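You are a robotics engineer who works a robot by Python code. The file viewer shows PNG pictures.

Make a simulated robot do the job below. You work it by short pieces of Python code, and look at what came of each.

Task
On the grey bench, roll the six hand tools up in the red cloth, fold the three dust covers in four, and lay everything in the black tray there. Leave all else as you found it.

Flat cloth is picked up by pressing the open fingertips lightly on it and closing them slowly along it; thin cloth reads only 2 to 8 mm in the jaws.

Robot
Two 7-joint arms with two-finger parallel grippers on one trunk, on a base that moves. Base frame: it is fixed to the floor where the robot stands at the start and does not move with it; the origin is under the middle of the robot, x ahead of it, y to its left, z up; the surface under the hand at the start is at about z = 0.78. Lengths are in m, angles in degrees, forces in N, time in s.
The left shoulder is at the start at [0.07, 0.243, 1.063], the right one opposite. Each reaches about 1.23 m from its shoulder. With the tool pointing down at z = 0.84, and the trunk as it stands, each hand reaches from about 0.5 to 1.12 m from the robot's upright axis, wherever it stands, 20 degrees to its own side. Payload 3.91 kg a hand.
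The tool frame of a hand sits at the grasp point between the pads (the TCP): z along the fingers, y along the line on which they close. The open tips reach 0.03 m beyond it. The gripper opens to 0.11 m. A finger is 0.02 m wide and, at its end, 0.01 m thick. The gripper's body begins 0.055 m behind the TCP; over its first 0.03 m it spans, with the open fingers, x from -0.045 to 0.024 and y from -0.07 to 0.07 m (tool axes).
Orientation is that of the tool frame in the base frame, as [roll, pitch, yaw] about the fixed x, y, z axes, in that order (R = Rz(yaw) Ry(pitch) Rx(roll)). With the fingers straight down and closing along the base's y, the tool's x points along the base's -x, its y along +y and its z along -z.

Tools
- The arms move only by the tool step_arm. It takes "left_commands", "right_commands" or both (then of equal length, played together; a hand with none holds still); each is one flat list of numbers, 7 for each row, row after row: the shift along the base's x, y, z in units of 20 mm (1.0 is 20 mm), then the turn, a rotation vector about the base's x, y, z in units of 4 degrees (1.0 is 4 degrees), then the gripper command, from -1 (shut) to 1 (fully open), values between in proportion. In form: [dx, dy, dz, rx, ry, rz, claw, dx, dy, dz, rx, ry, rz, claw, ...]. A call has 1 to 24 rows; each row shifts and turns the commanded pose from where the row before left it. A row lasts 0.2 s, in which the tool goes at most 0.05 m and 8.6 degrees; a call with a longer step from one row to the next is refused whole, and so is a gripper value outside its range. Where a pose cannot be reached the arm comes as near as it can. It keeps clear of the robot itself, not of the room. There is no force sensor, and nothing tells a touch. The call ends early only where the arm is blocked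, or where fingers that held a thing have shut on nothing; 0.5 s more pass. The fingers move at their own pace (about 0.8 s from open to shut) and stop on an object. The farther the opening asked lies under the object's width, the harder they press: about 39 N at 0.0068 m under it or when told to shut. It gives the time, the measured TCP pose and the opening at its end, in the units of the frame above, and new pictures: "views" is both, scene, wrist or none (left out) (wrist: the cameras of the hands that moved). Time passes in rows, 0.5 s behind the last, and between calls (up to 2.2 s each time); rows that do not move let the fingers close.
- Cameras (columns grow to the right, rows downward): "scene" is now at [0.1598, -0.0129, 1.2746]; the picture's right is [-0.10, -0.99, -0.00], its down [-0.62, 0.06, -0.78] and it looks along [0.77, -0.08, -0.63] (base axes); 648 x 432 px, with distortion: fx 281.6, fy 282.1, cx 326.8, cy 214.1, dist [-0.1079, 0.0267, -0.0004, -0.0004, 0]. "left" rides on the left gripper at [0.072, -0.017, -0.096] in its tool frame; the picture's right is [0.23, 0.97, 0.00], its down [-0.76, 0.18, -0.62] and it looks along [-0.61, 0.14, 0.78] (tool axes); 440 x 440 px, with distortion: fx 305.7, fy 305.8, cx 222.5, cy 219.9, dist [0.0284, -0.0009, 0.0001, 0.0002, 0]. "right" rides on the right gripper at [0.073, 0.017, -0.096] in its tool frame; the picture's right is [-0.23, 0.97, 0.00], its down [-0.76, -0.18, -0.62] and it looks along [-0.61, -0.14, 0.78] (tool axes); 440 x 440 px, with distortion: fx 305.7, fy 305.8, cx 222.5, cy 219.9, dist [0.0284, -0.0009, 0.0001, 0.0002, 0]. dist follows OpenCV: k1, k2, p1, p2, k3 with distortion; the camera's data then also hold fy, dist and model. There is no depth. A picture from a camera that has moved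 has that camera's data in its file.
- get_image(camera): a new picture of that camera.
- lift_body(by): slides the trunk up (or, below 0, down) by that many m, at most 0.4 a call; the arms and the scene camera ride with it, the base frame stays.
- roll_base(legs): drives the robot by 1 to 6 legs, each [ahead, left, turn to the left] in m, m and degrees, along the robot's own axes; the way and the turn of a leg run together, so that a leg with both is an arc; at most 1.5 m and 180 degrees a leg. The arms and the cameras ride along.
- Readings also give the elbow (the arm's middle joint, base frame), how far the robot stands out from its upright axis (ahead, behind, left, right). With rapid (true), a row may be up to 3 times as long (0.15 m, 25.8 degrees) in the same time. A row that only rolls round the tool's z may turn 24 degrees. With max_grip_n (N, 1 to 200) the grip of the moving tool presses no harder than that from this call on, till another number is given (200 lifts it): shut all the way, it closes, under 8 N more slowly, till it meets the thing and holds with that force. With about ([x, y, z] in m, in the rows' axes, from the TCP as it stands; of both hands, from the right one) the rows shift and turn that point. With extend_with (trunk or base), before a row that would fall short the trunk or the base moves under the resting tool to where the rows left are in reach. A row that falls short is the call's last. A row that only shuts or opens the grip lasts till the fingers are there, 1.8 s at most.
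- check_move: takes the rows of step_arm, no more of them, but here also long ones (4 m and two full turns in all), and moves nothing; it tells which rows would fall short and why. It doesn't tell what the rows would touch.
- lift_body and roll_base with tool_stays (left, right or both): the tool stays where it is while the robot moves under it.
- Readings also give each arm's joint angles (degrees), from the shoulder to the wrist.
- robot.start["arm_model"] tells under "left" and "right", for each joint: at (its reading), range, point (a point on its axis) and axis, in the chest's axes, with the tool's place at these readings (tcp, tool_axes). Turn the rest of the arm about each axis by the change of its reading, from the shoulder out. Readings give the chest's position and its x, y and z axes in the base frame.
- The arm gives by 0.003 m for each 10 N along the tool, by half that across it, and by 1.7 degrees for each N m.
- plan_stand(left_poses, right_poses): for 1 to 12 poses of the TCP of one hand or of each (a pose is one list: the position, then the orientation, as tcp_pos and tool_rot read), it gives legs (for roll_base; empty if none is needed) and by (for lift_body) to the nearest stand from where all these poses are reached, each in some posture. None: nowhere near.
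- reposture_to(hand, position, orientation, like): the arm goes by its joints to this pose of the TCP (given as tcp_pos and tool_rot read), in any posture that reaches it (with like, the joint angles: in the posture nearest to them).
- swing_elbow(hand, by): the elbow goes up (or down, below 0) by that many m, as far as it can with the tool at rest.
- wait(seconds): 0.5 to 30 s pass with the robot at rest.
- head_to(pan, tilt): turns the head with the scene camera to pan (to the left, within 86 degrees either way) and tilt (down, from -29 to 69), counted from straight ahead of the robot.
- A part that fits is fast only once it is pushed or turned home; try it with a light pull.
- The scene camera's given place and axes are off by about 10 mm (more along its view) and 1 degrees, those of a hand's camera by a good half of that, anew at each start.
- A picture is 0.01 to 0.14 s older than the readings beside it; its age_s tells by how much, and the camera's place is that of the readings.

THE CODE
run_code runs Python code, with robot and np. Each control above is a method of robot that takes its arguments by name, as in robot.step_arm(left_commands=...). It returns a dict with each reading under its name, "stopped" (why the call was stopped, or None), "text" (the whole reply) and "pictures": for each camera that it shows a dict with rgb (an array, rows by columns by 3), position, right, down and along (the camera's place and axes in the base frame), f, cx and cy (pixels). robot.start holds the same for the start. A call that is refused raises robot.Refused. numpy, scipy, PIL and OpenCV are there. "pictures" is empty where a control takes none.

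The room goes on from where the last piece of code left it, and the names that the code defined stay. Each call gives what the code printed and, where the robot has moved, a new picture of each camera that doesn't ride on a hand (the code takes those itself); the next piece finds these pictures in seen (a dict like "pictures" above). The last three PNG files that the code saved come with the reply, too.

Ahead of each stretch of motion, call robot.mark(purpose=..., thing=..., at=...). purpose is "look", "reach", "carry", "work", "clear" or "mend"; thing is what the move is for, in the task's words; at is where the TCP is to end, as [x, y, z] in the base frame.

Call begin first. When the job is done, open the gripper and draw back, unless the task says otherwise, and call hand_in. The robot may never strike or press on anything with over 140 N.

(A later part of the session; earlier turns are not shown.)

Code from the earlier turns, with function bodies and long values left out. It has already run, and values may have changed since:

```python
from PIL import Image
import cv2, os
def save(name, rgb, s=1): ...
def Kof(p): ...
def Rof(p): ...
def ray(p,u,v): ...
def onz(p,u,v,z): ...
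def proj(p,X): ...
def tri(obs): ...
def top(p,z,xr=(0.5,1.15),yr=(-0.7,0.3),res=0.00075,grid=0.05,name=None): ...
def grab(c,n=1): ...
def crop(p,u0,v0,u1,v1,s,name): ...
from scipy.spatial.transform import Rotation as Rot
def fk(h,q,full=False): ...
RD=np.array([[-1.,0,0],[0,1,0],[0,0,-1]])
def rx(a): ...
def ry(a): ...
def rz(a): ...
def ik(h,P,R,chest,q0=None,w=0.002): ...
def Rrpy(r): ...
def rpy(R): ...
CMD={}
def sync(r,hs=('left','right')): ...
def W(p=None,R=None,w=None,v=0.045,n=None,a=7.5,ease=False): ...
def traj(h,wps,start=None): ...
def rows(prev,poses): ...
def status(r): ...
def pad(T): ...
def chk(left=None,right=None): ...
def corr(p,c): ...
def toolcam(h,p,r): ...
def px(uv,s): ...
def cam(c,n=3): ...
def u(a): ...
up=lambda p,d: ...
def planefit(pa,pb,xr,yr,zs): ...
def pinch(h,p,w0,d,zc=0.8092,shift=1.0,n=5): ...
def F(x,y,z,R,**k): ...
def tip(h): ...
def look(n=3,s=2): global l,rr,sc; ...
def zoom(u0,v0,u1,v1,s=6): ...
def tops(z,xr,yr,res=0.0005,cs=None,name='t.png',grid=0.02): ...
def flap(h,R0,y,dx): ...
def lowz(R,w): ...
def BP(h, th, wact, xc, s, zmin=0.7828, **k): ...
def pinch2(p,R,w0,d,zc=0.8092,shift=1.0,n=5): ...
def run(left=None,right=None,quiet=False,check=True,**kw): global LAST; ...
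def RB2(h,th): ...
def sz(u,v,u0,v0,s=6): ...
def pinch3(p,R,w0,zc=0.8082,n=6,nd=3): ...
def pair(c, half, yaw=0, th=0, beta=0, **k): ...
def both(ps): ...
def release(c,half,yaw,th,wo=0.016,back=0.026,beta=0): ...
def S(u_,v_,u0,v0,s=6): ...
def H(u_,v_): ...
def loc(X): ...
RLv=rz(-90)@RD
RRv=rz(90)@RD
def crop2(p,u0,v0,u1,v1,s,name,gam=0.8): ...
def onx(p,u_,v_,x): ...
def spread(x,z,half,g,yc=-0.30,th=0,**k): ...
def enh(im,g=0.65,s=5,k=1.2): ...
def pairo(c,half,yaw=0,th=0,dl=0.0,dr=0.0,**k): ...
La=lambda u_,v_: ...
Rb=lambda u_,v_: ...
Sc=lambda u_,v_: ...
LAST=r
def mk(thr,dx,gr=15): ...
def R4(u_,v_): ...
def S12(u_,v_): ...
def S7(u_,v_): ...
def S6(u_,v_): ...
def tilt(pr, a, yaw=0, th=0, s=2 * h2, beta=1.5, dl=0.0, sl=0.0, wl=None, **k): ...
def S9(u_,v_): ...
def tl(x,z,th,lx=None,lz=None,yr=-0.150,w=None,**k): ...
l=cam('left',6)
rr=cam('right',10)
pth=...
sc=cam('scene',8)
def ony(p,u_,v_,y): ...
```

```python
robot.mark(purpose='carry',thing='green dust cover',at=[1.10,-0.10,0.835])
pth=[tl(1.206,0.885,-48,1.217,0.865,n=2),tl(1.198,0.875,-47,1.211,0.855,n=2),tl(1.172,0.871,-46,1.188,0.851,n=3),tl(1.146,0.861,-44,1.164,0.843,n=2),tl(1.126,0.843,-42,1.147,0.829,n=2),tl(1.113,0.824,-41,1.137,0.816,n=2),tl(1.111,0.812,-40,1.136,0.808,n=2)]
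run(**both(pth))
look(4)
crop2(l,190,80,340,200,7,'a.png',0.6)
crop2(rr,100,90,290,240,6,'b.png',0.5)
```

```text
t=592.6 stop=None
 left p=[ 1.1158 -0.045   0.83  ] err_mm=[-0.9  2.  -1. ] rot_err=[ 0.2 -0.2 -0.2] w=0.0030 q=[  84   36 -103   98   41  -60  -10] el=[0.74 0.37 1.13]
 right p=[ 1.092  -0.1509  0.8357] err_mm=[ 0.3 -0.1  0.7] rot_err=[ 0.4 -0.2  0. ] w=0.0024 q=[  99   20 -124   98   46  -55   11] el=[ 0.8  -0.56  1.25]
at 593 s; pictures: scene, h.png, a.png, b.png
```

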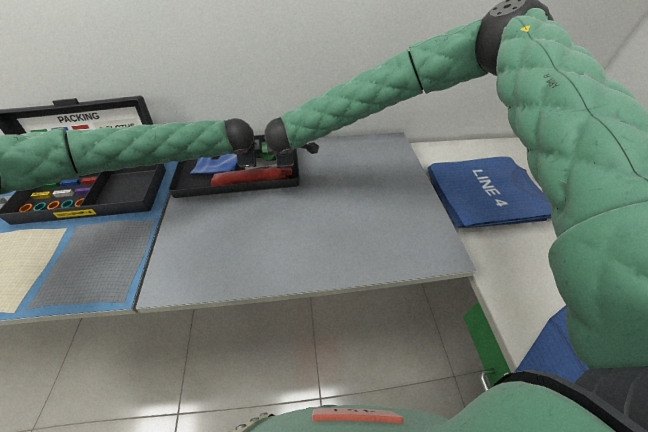

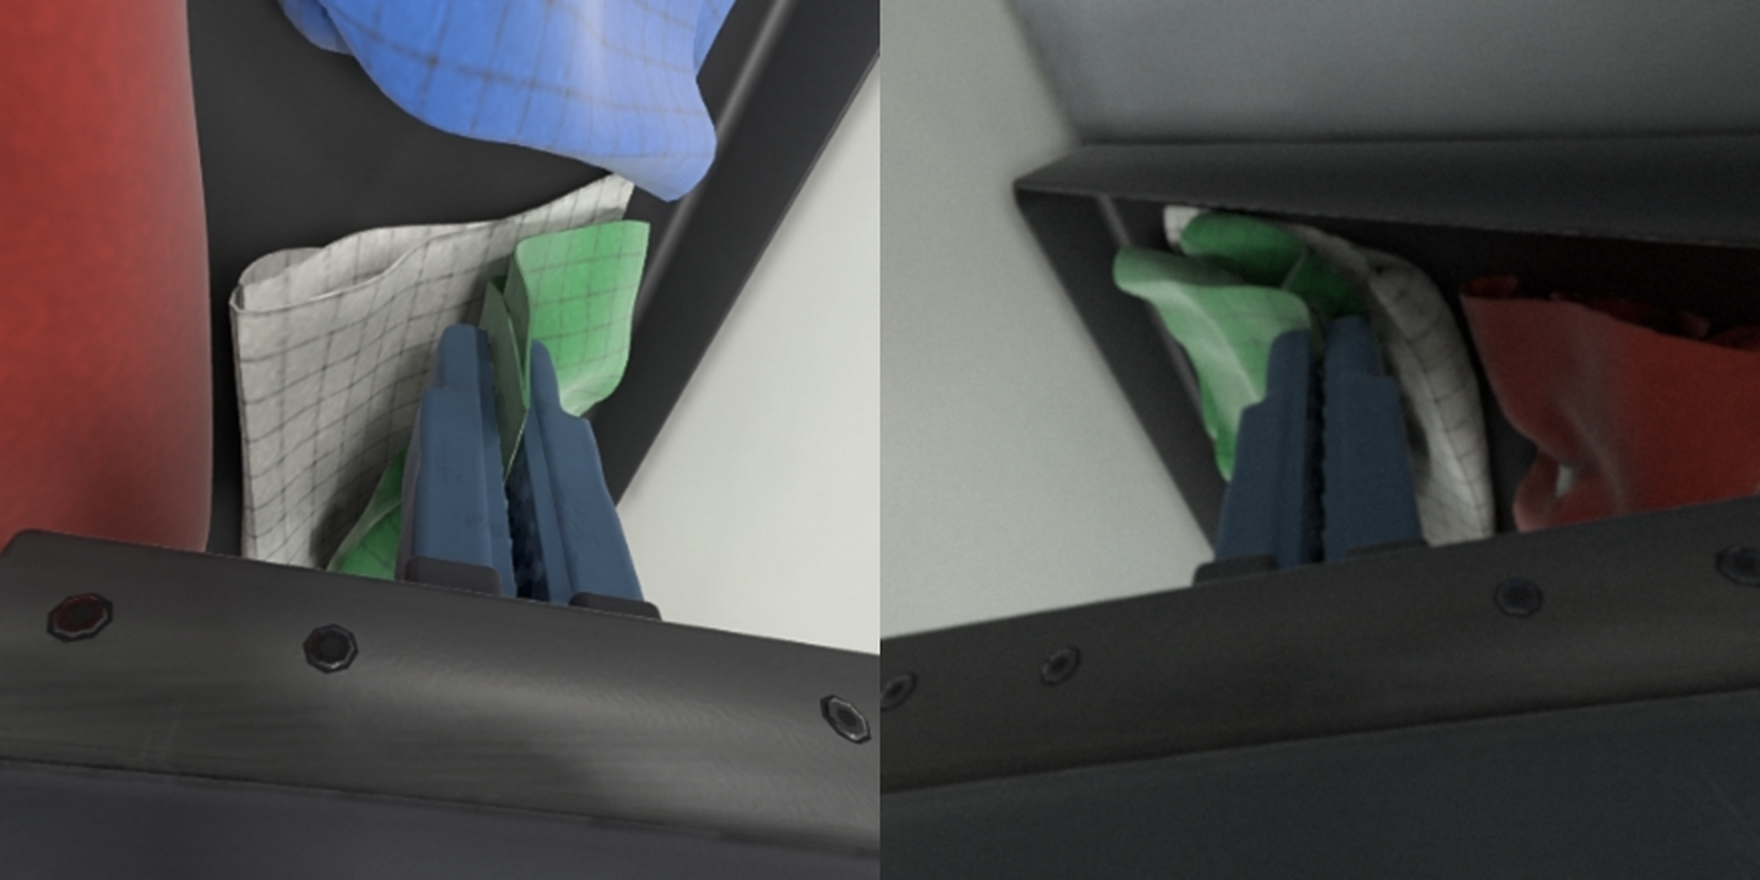

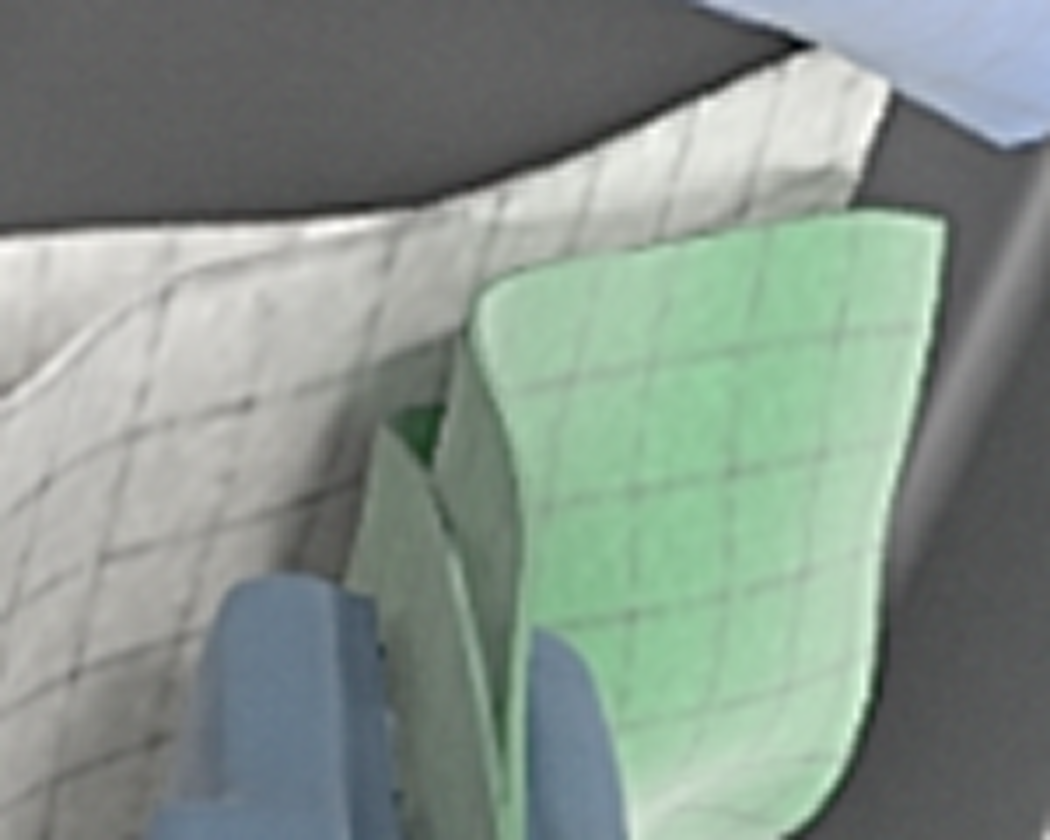

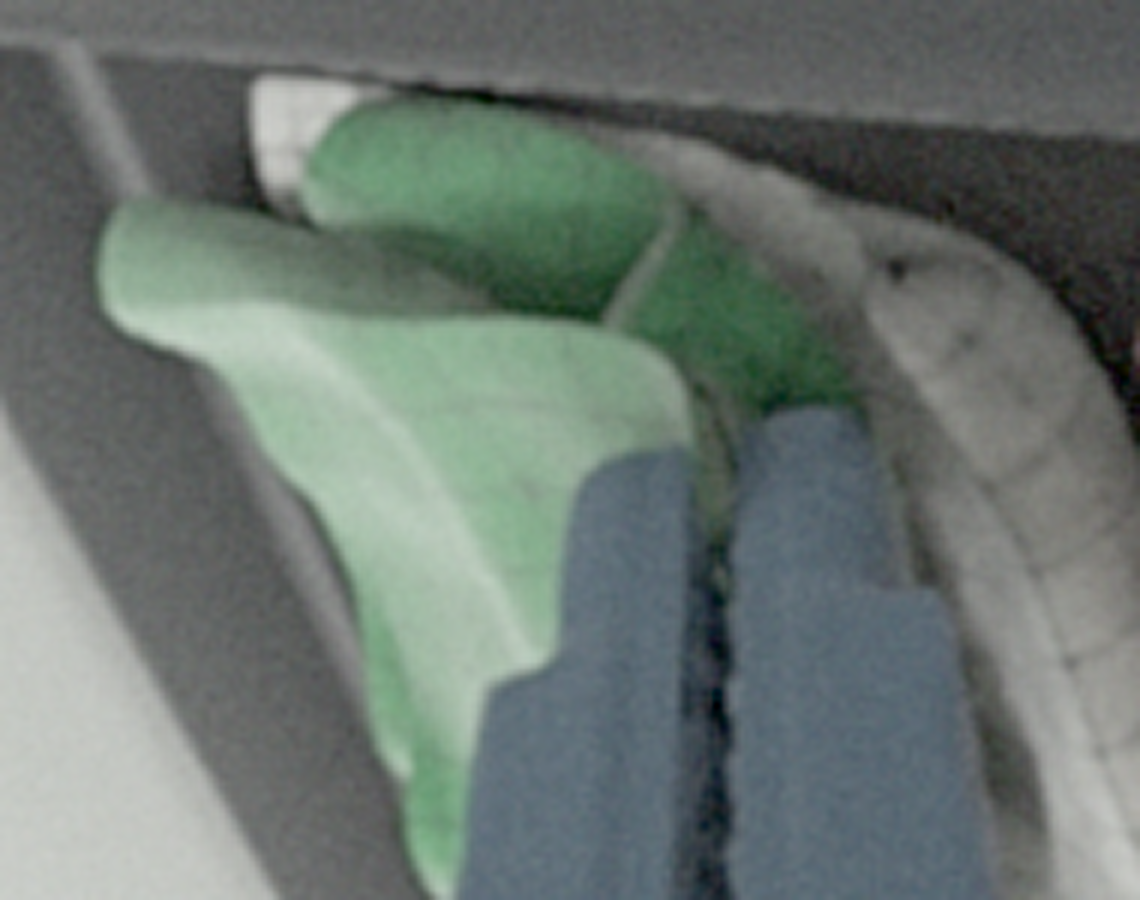

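```python
robot.mark(purpose='clear',thing='green dust cover',at=[1.07,-0.09,0.95])
def rel(h,back,wo=0.016):
    p,R,w=CMD[h]; upv=ry(-40)@np.array([1.,0,0])
    p1=p+upv*(wo-0.003)/2
    return [W(p1,None,wo,n=2),W(n=1),W(p1-R[:,2]*back,n=4)]
Lw=rel('left',0.056)+[F(1.11,-0.02,0.91,ry(-22)@RLv,w=0.03,n=4)]
Rw=rel('right',0.034)+[F(1.11,-0.16,0.91,ry(-22)@RRv,w=0.03,n=4)]
run(left=traj('left',Lw),right=traj('right',Rw))
look(5)
ims=[top(c,0.797,(1.0,1.25),(-0.20,0.20),res=0.0004,grid=0.02) for c in (l,rr)]
Image.fromarray(np.vstack(ims)).save('t.png')
```

```text
t=595.4 stop=None
 left p=[ 1.0985 -0.0178  0.9373] err_mm=[-0.3  2.2 -0.5] rot_err=[ 0.  -0.1 -0. ] w=0.0300 q=[  93   38 -100   98   70  -70  -26] el=[0.73 0.39 1.2 ]
 right p=[ 1.0988 -0.1603  0.9384] err_mm=[ 0.  -0.3  0.6] rot_err=[ 0.2  0.1 -0.1] w=0.0305 q=[ 106   21 -119   93   82  -59  -14] el=[ 0.79 -0.57  1.31]
at 595 s; pictures: scene, h.png, t.png
```

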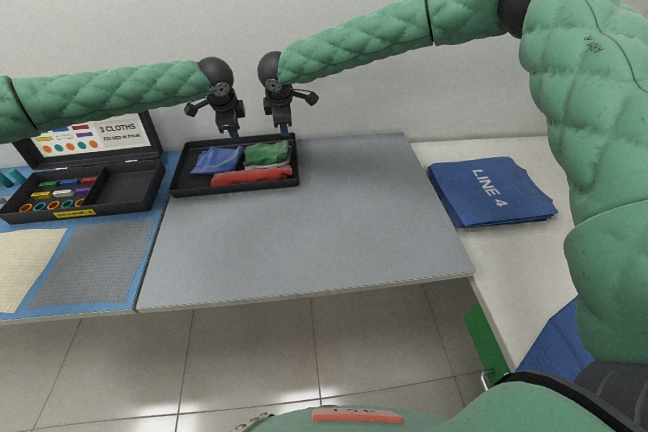

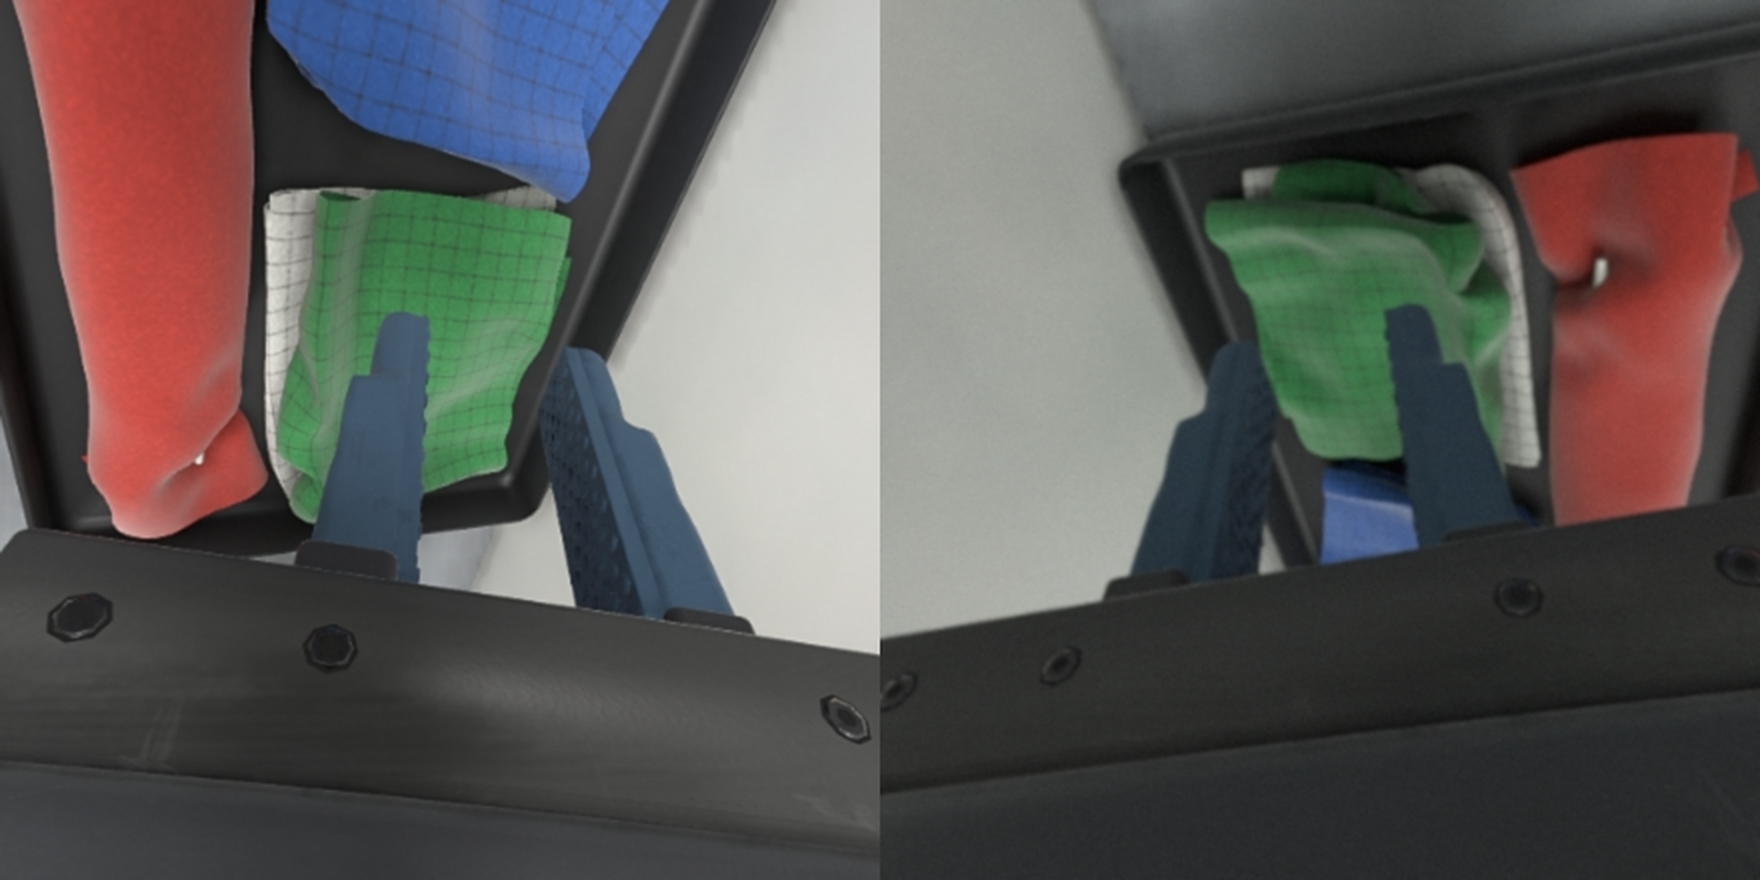

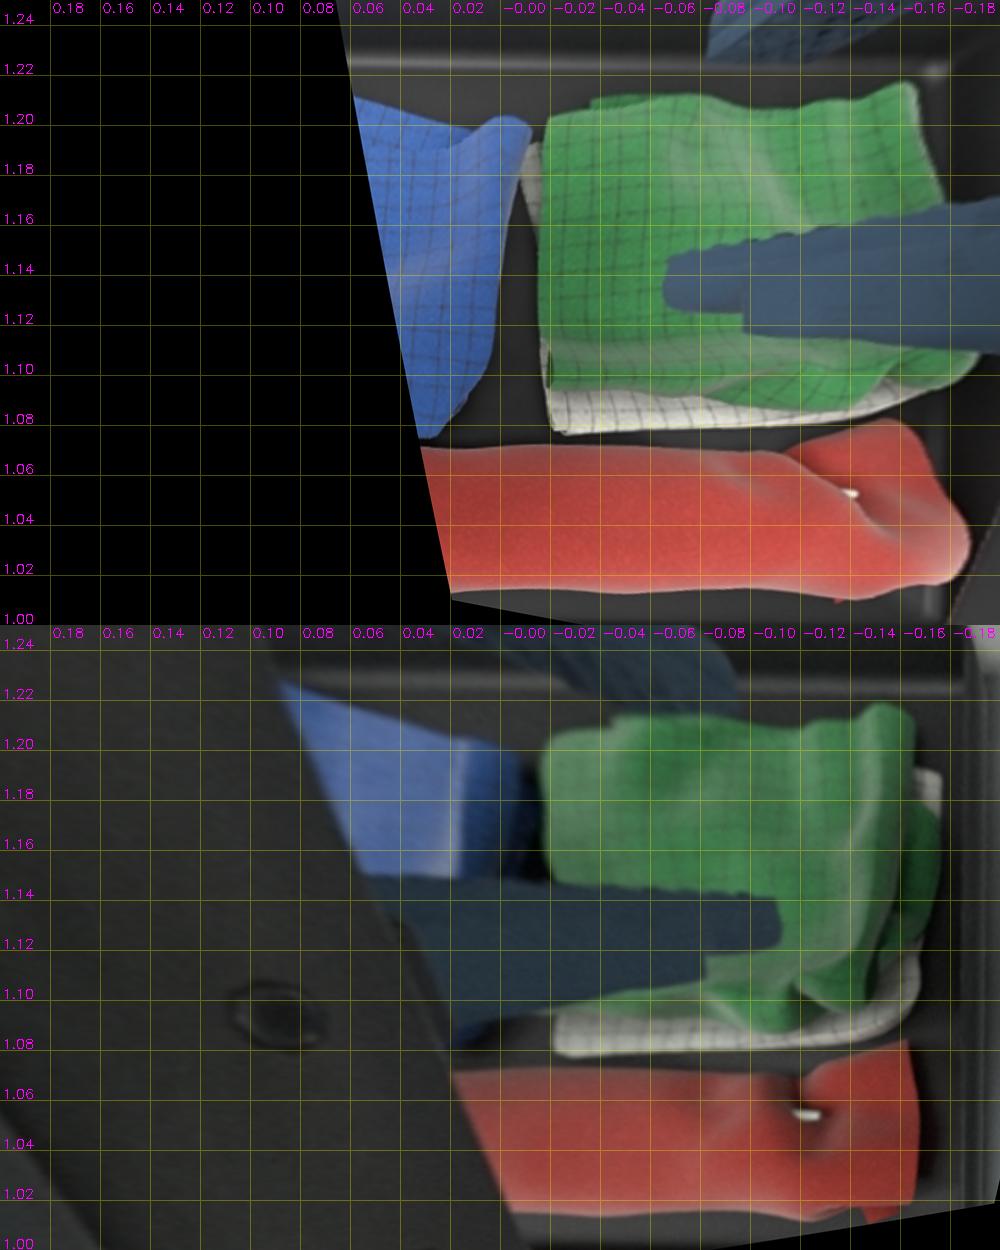

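```python
robot.mark(purpose='look',thing='blue dust cover',at=[1.125,0.11,0.93])
run(left=traj('left',[F(1.135,0.112,0.90,ry(-20)@RLv,w=0.08,n=5)]))
look(5)
crop2(l,100,0,400,280,4,'a.png',0.7)
ims=[top(c,0.792,(1.0,1.25),(-0.06,0.22),res=0.0003,grid=0.02) for c in (l,sc)]
Image.fromarray(np.hstack(ims)).save('t.png')
```

```text
t=597.0 stop=None
 left p=[1.1243 0.1139 0.9273] err_mm=[-0.4  1.9 -0.9] rot_err=[-0.1 -0.4 -0.1] w=0.0794 q=[  92   46 -100   94   74  -68  -39] el=[0.68 0.45 1.19]
 right p=[ 1.0988 -0.1607  0.9386] err_mm=[ 0.  -0.7  0.8] rot_err=[ 0.3 -0.  -0.1] w=0.0305 q=[ 106   21 -119   93   81  -59  -14] el=[ 0.78 -0.57  1.31]
at 597 s; pictures: scene, h.png, a.png, t.png
```

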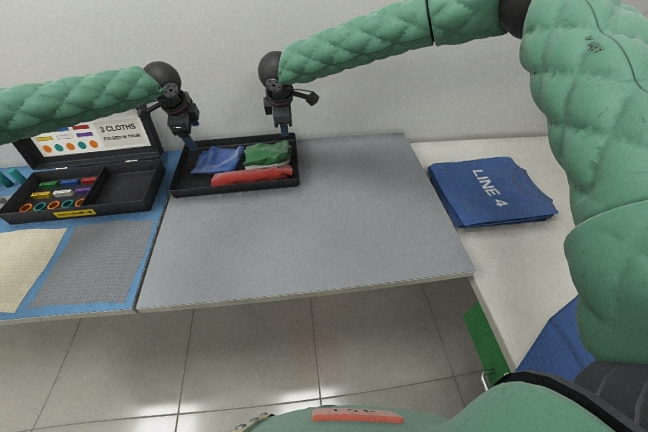

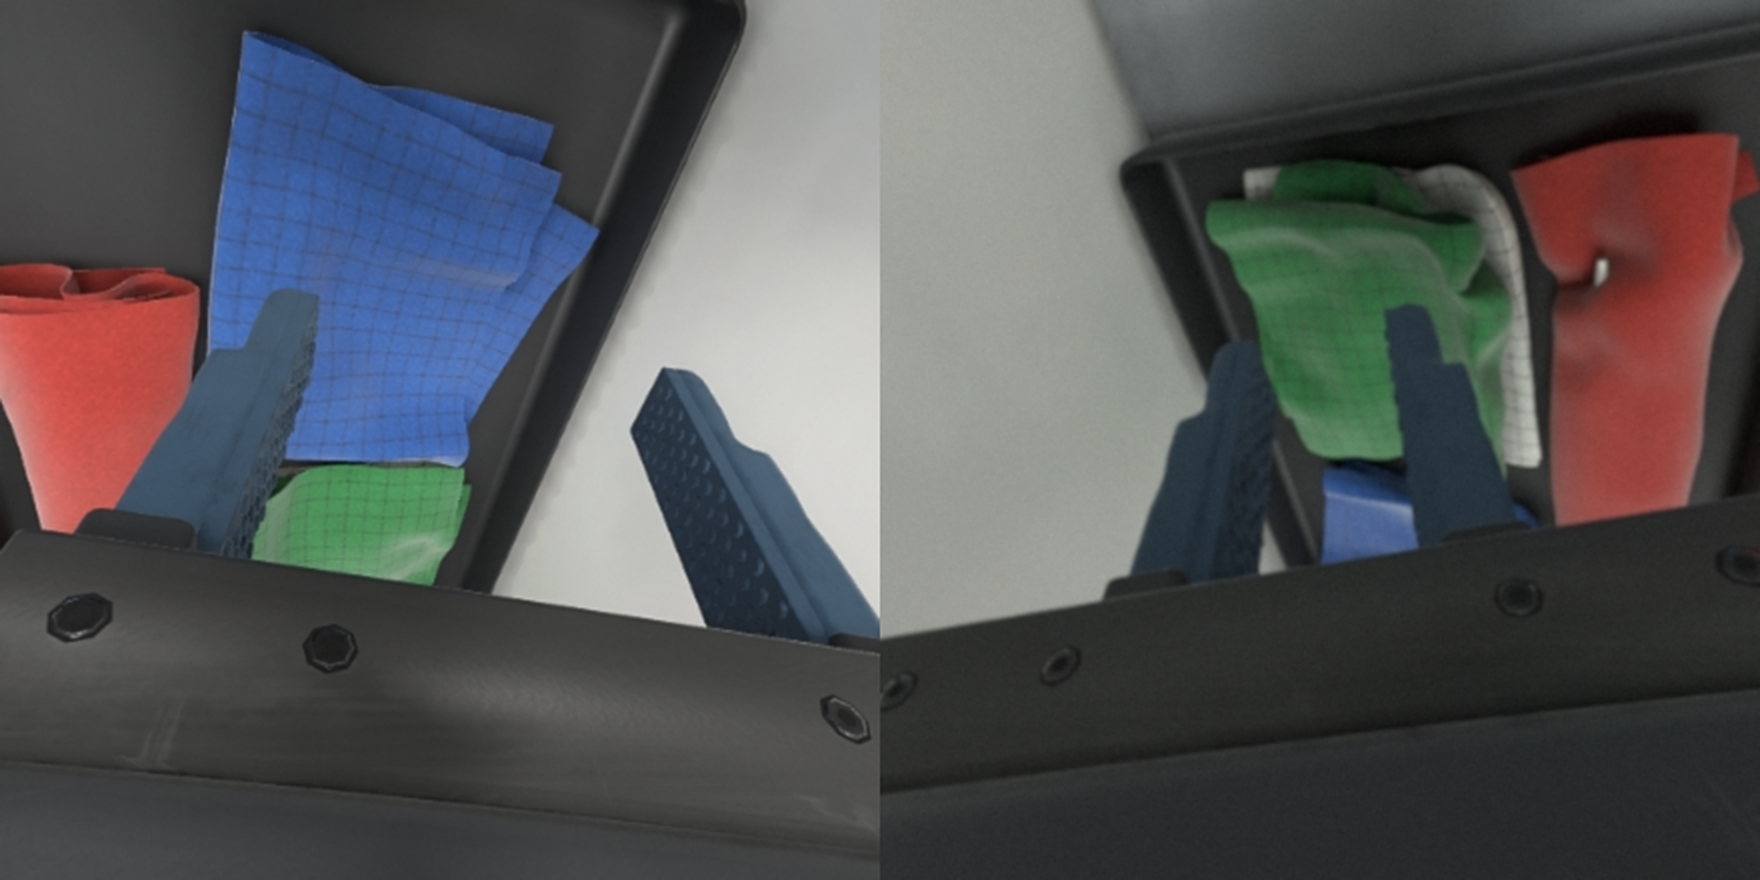

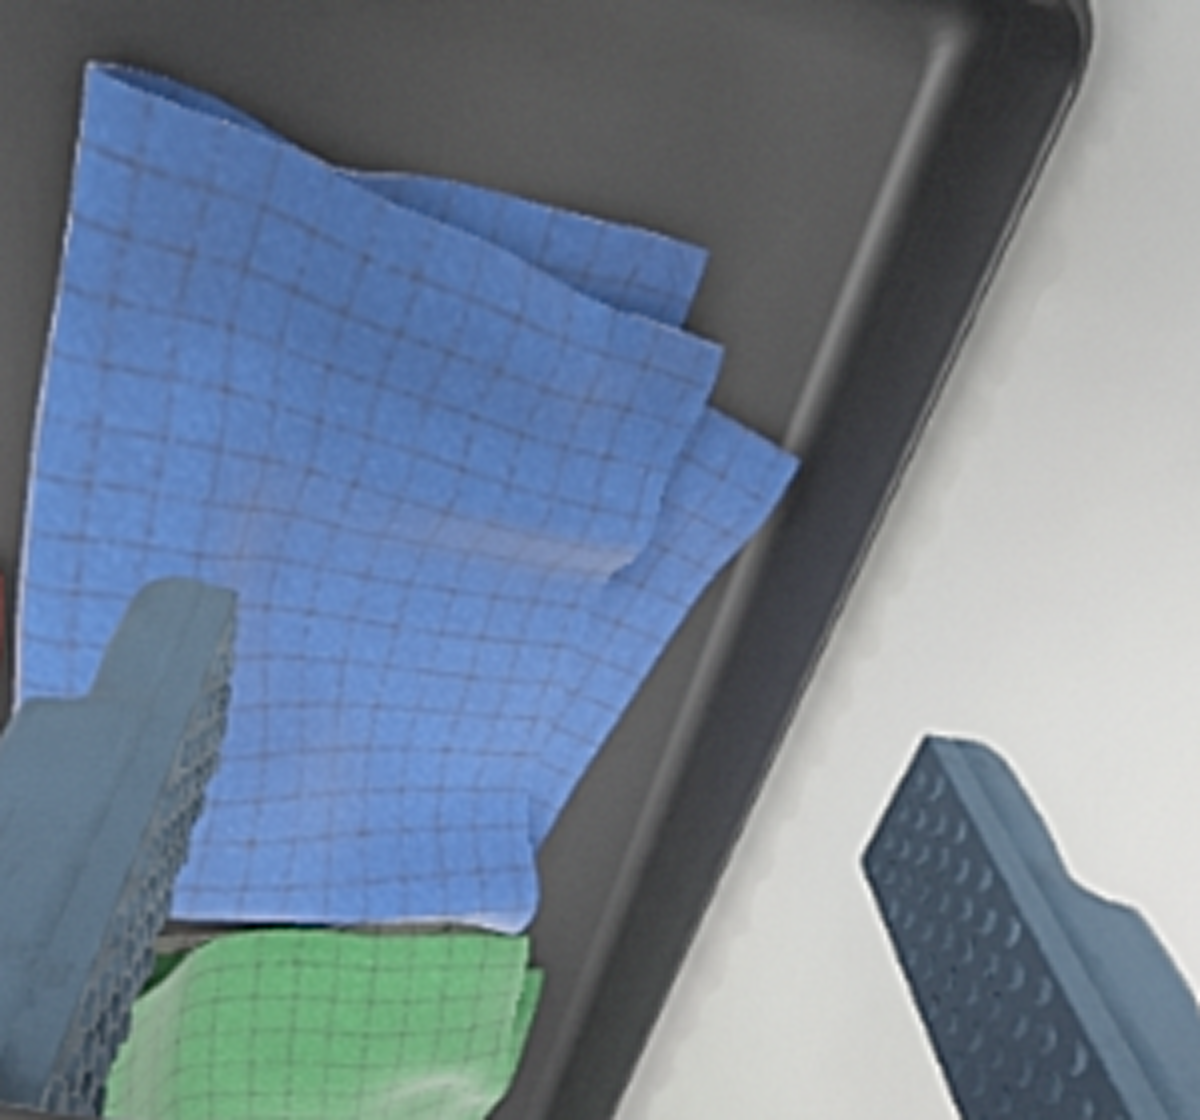

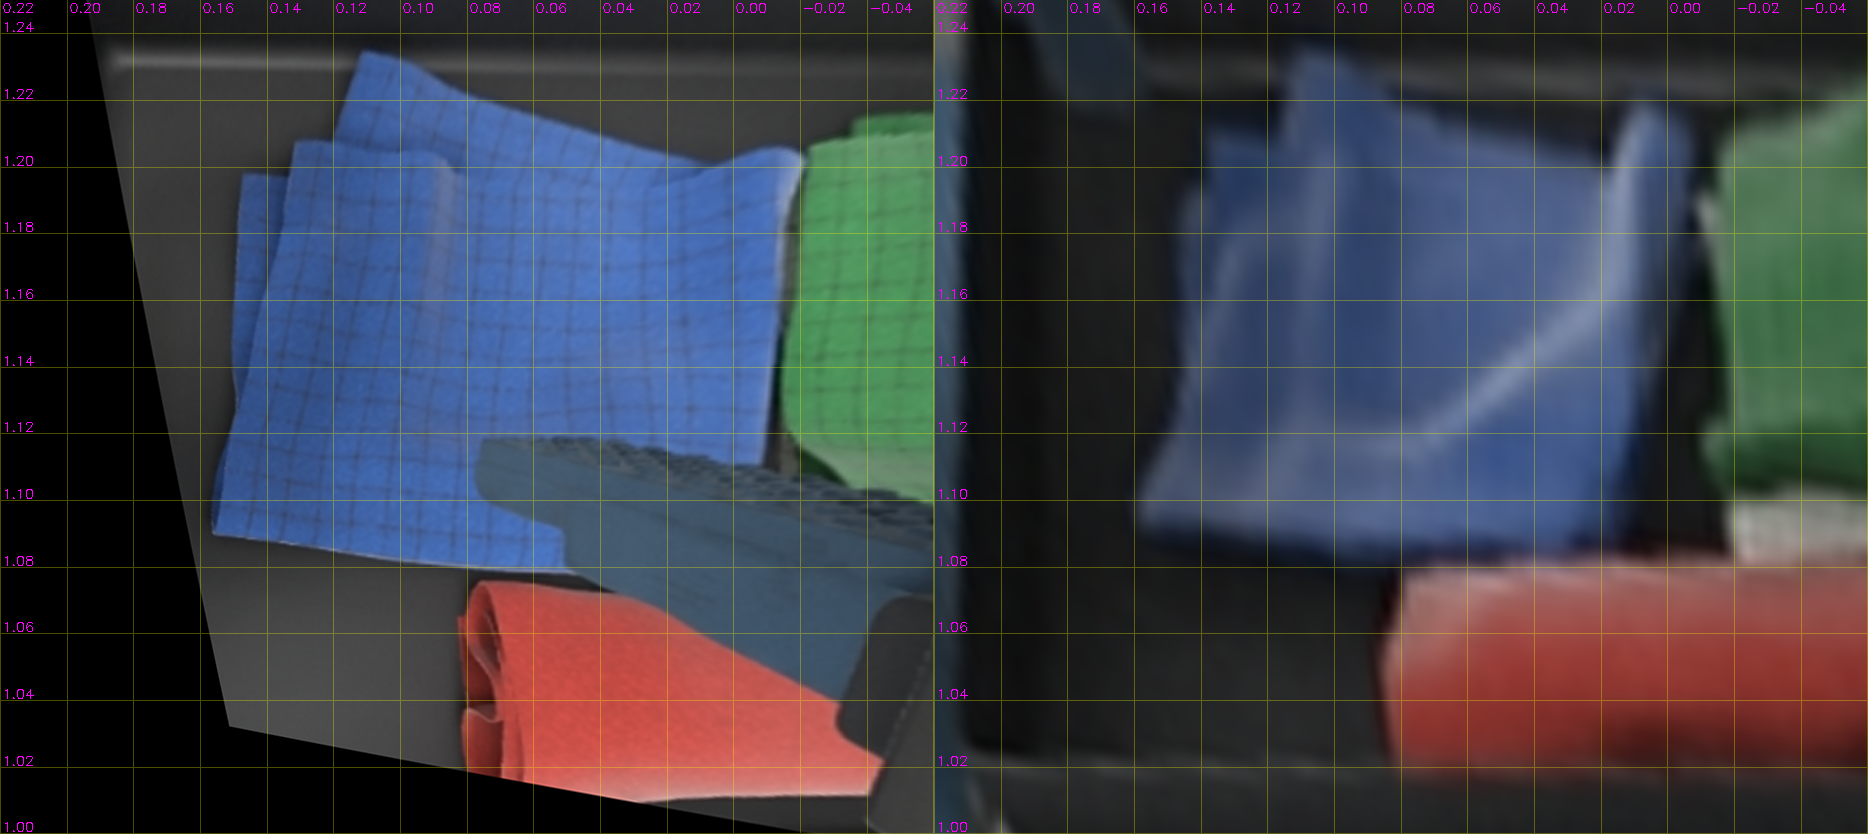

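```python
A=np.array([1.191,0.1425]); Bq=np.array([1.2115,0.0985]); D=np.linalg.norm(A-Bq); e=(Bq-A)/D; nrm=np.array([-e[1],e[0]])
phi=np.degrees(np.arctan2(nrm[1],nrm[0]))-180; lam=35
ax=np.array([e[0],e[1],0.])
RB=Rot.from_rotvec(np.radians(lam)*ax).as_matrix()@rz(phi)@RD
print(D,e,nrm,phi,np.round(RB,2))
cB=(A+Bq)/2+0.008*nrm
robot.mark(purpose='mend',thing='blue dust cover',at=[float(x) for x in np.array([*cB,0.80])-0.03*RB[:,2]])
Rm=Rot.from_rotvec(0.55*Rot.from_matrix(RB@CMD['left'][1].T).as_rotvec()).as_matrix()@CMD['left'][1]
Lw=[F(1.165,0.117,0.87,Rm,w=0.05,n=5),F(cB[0]-0.004,cB[1]-0.002,0.825,RB,w=D-0.010,n=5),F(cB[0],cB[1]-0.0015,0.801,RB,n=3)]
Rw=[F(0.98,-0.23,0.96,ry(-10)@RRv,w=0.07,n=6),F(0.86,-0.33,0.99,RRv,w=0.11,n=7)]
chk(left=traj('left',Lw),right=traj('right',Rw));
for wp in Lw:
    R_=wp['R']; p_=wp['p']
    pts=[p_+R_@np.array([x,y,z]) for x in (-0.045,0.024) for y in (-0.07,0.07) for z in (-0.055,-0.085)]+[p_+R_@np.array([0.107,y,-0.11]) for y in (-0.04,0.0)]
    pts=np.array(pts); print(np.round(pts.max(0),3),np.round(pts.min(0),3))
```

```text
0.04854121959736897 [ 0.42232149 -0.90644612] [0.90644612 0.42232149] -155.018760393784 [[ 0.74  0.42  0.52]
 [ 0.35 -0.91  0.24]
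 [ 0.57 -0.   -0.82]]
every row is in reach
[1.196 0.201 1.035] [1.042 0.021 0.913]
[1.211 0.173 1.001] [1.082 0.015 0.869]
[1.215 0.174 0.977] [1.086 0.016 0.845]
at 597 s; pictures: scene
```

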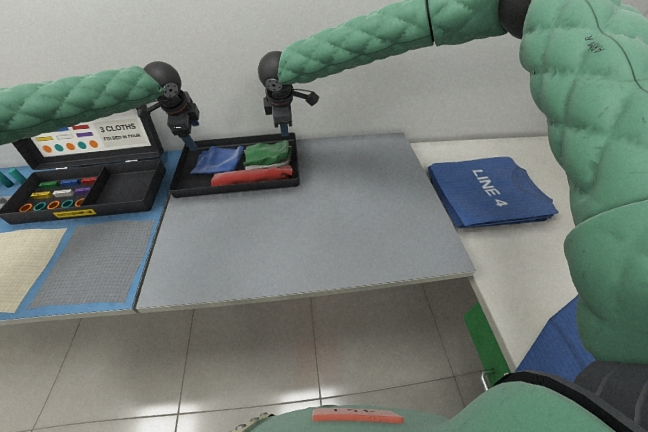

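```python
run(left=traj('left',Lw),right=traj('right',Rw))
l=cam('left',5)
crop2(l,120,60,400,300,4,'a.png',0.65)
Rm_=Rot.from_euler('xyz',LAST['left_tool_rot'],degrees=True).as_matrix(); pm=np.array(LAST['left_tcp_pos']); wv=LAST['left_width']
im=np.array(Image.open('a.png'))
for s in (-1,1):
    for yy in (wv/2,wv/2+0.01):
        q=pm+Rm_@np.array([-0.01,s*yy,0.03]); print(np.round(q,4)); q[2]=0.786
        uv=proj(l,q)[0]; cv2.circle(im,(int((uv[0]-120)*4),int((uv[1]-60)*4)),5,(255,0,0),-1)
Image.fromarray(im).save('a.png')
```

```text
t=600.7 stop=None
 left p=[1.1922 0.1171 0.8258] err_mm=[-0.7  2.   0.2] rot_err=[ 0.2 -0.1 -0.3] w=0.0375 q=[  93   36 -116   84   55  -60  -91] el=[0.74 0.38 1.19]
 right p=[ 0.8597 -0.3309  1.021 ] err_mm=[-0.3 -0.9  1. ] rot_err=[ 0.1 -0.   0. ] w=0.1099 q=[ 118   46 -119  122  102  -73  -20] el=[ 0.65 -0.77  1.35]
[1.1926 0.138  0.7956]
[1.1884 0.1471 0.7956]
[1.2083 0.104  0.7955]
[1.2125 0.0949 0.7954]
at 601 s; pictures: scene, a.png
```

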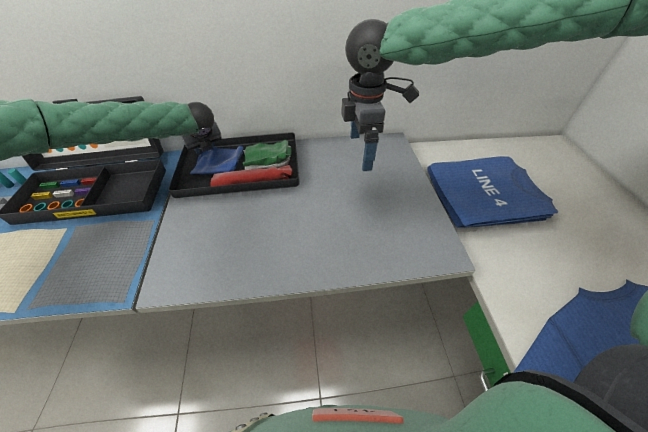

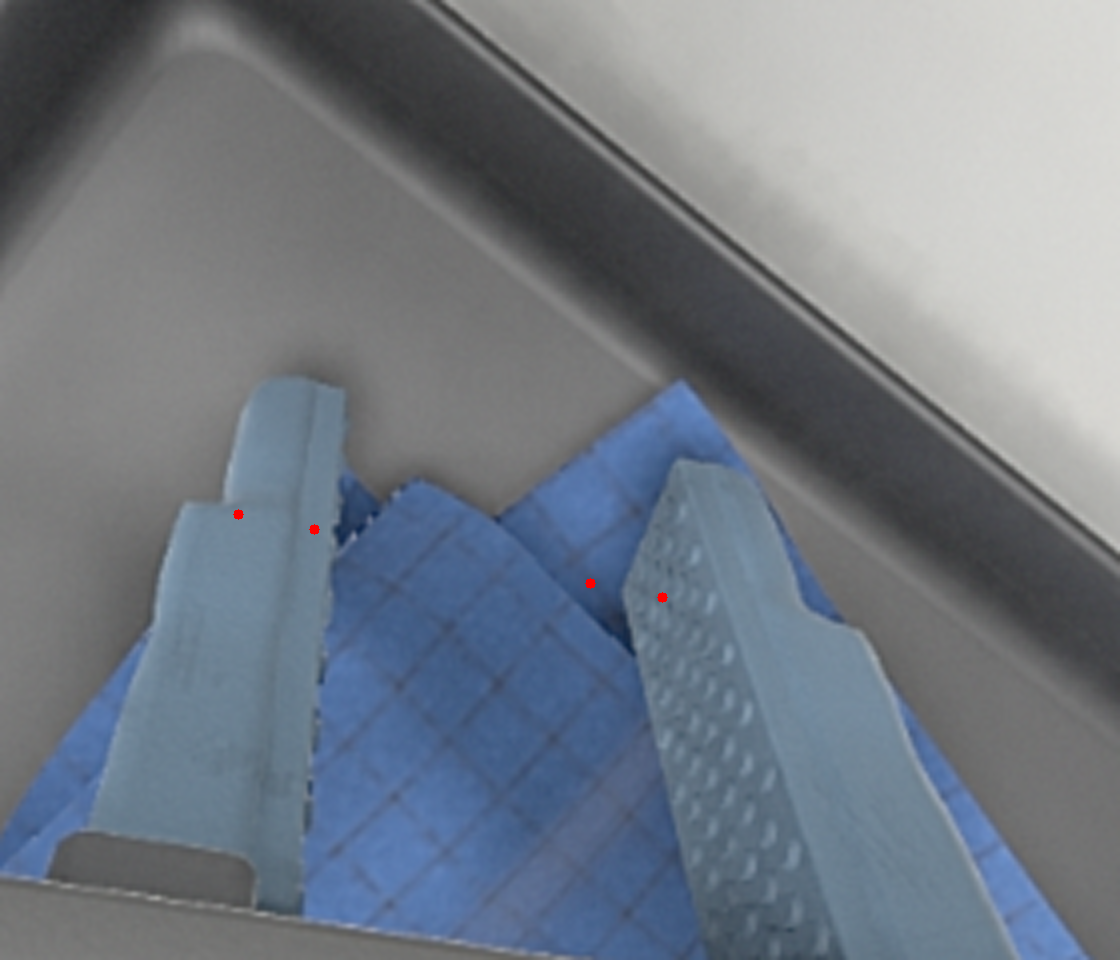

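```python
c_=np.array([cB[0]+0.001,cB[1]-0.0035])
robot.mark(purpose='mend',thing='blue dust cover',at=[float(x) for x in np.array([c_[0]+0.003,c_[1]+0.004,0.788])-0.03*RB[:,2]])
run(left=traj('left',[F(c_[0],c_[1],0.788,RB,n=3),W(n=1),F(c_[0]+0.003,c_[1]+0.004,0.788,RB,w=0.0135,n=7),W(n=1)]))
l=cam('left',5)
crop2(l,120,60,400,300,4,'a.png',0.65)
```

```text
t=604.3 stop=None
 left p=[1.1958 0.1182 0.8159] err_mm=[-1.1  1.1  3.3] rot_err=[-0.3 -0.2 -0.5] w=0.0124 q=[  92   36 -115   83   55  -59  -91] el=[0.74 0.37 1.18]
 right p=[ 0.8596 -0.3312  1.0215] err_mm=[-0.4 -1.2  1.5] rot_err=[ 0.2 -0.   0. ] w=0.1099 q=[ 118   46 -119  122  102  -73  -20] el=[ 0.65 -0.77  1.35]
at 604 s; pictures: scene, a.png
```

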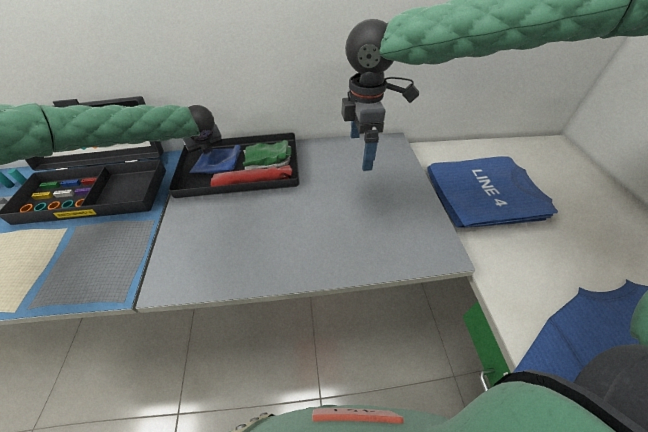

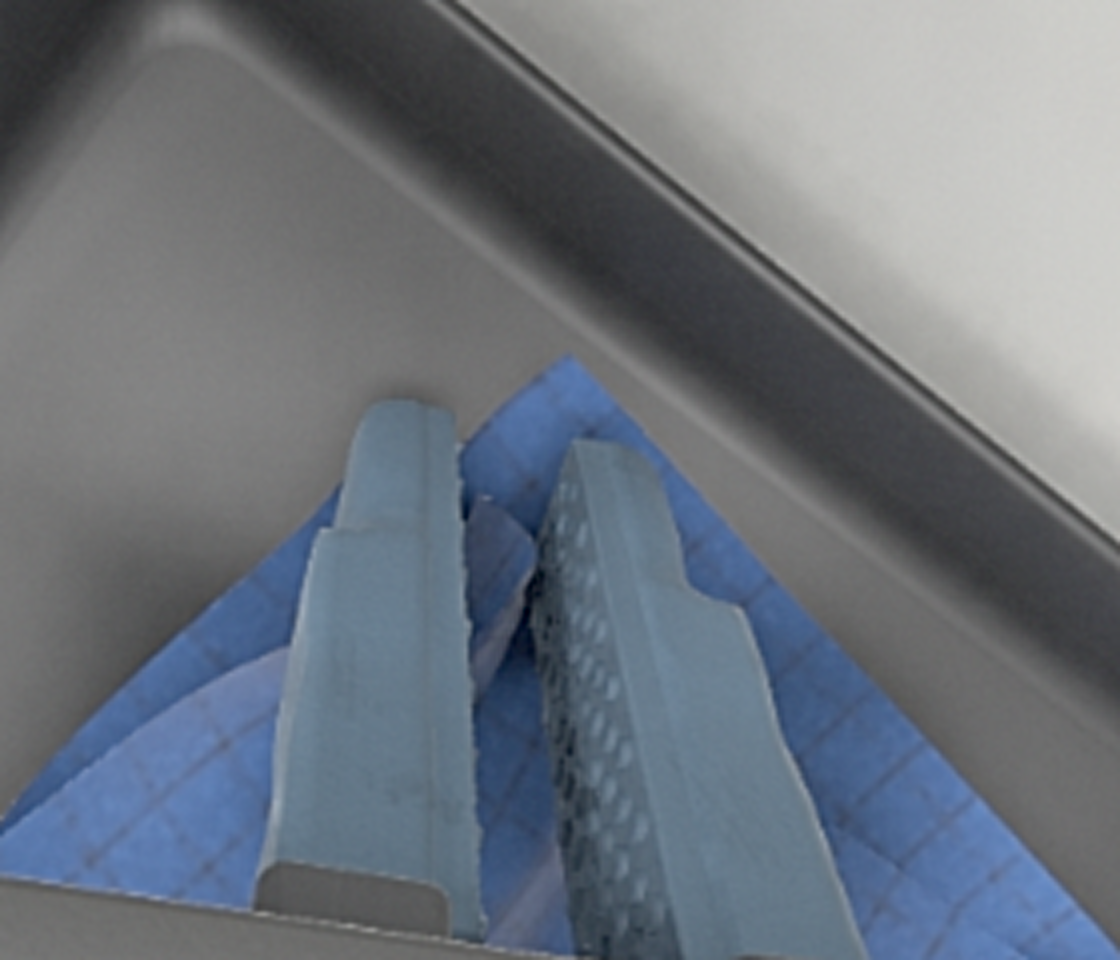

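```python
robot.mark(purpose='clear',thing='blue dust cover',at=[1.14,0.10,0.90])
t_=tip('left')
run(left=traj('left',[F(t_[0],t_[1],0.799,RB,n=2),F(t_[0]-0.002,t_[1],0.82,RB,w=0.024,n=2),F(1.175,0.115,0.87,RB,w=0.09,n=4)]))
look(5)
crop2(l,90,40,400,300,4,'a.png',0.65)
ims=[top(c,0.789,(1.0,1.25),(-0.06,0.22),res=0.0003,grid=0.02) for c in (l,sc)]
Image.fromarray(np.hstack(ims)).save('t.png')
```

```text
t=606.5 stop=None
 left p=[1.1582 0.1103 0.8951] err_mm=[-1.2  2.6  0.5] rot_err=[ 0.2 -0.  -0.2] w=0.0902 q=[  98   40 -114   92   57  -65  -90] el=[0.72 0.4  1.22]
 right p=[ 0.8598 -0.3309  1.0216] err_mm=[-0.2 -0.9  1.6] rot_err=[ 0.1 -0.   0. ] w=0.1099 q=[ 118   46 -119  122  102  -73  -20] el=[ 0.65 -0.77  1.35]
at 606 s; pictures: scene, h.png, a.png, t.png
```

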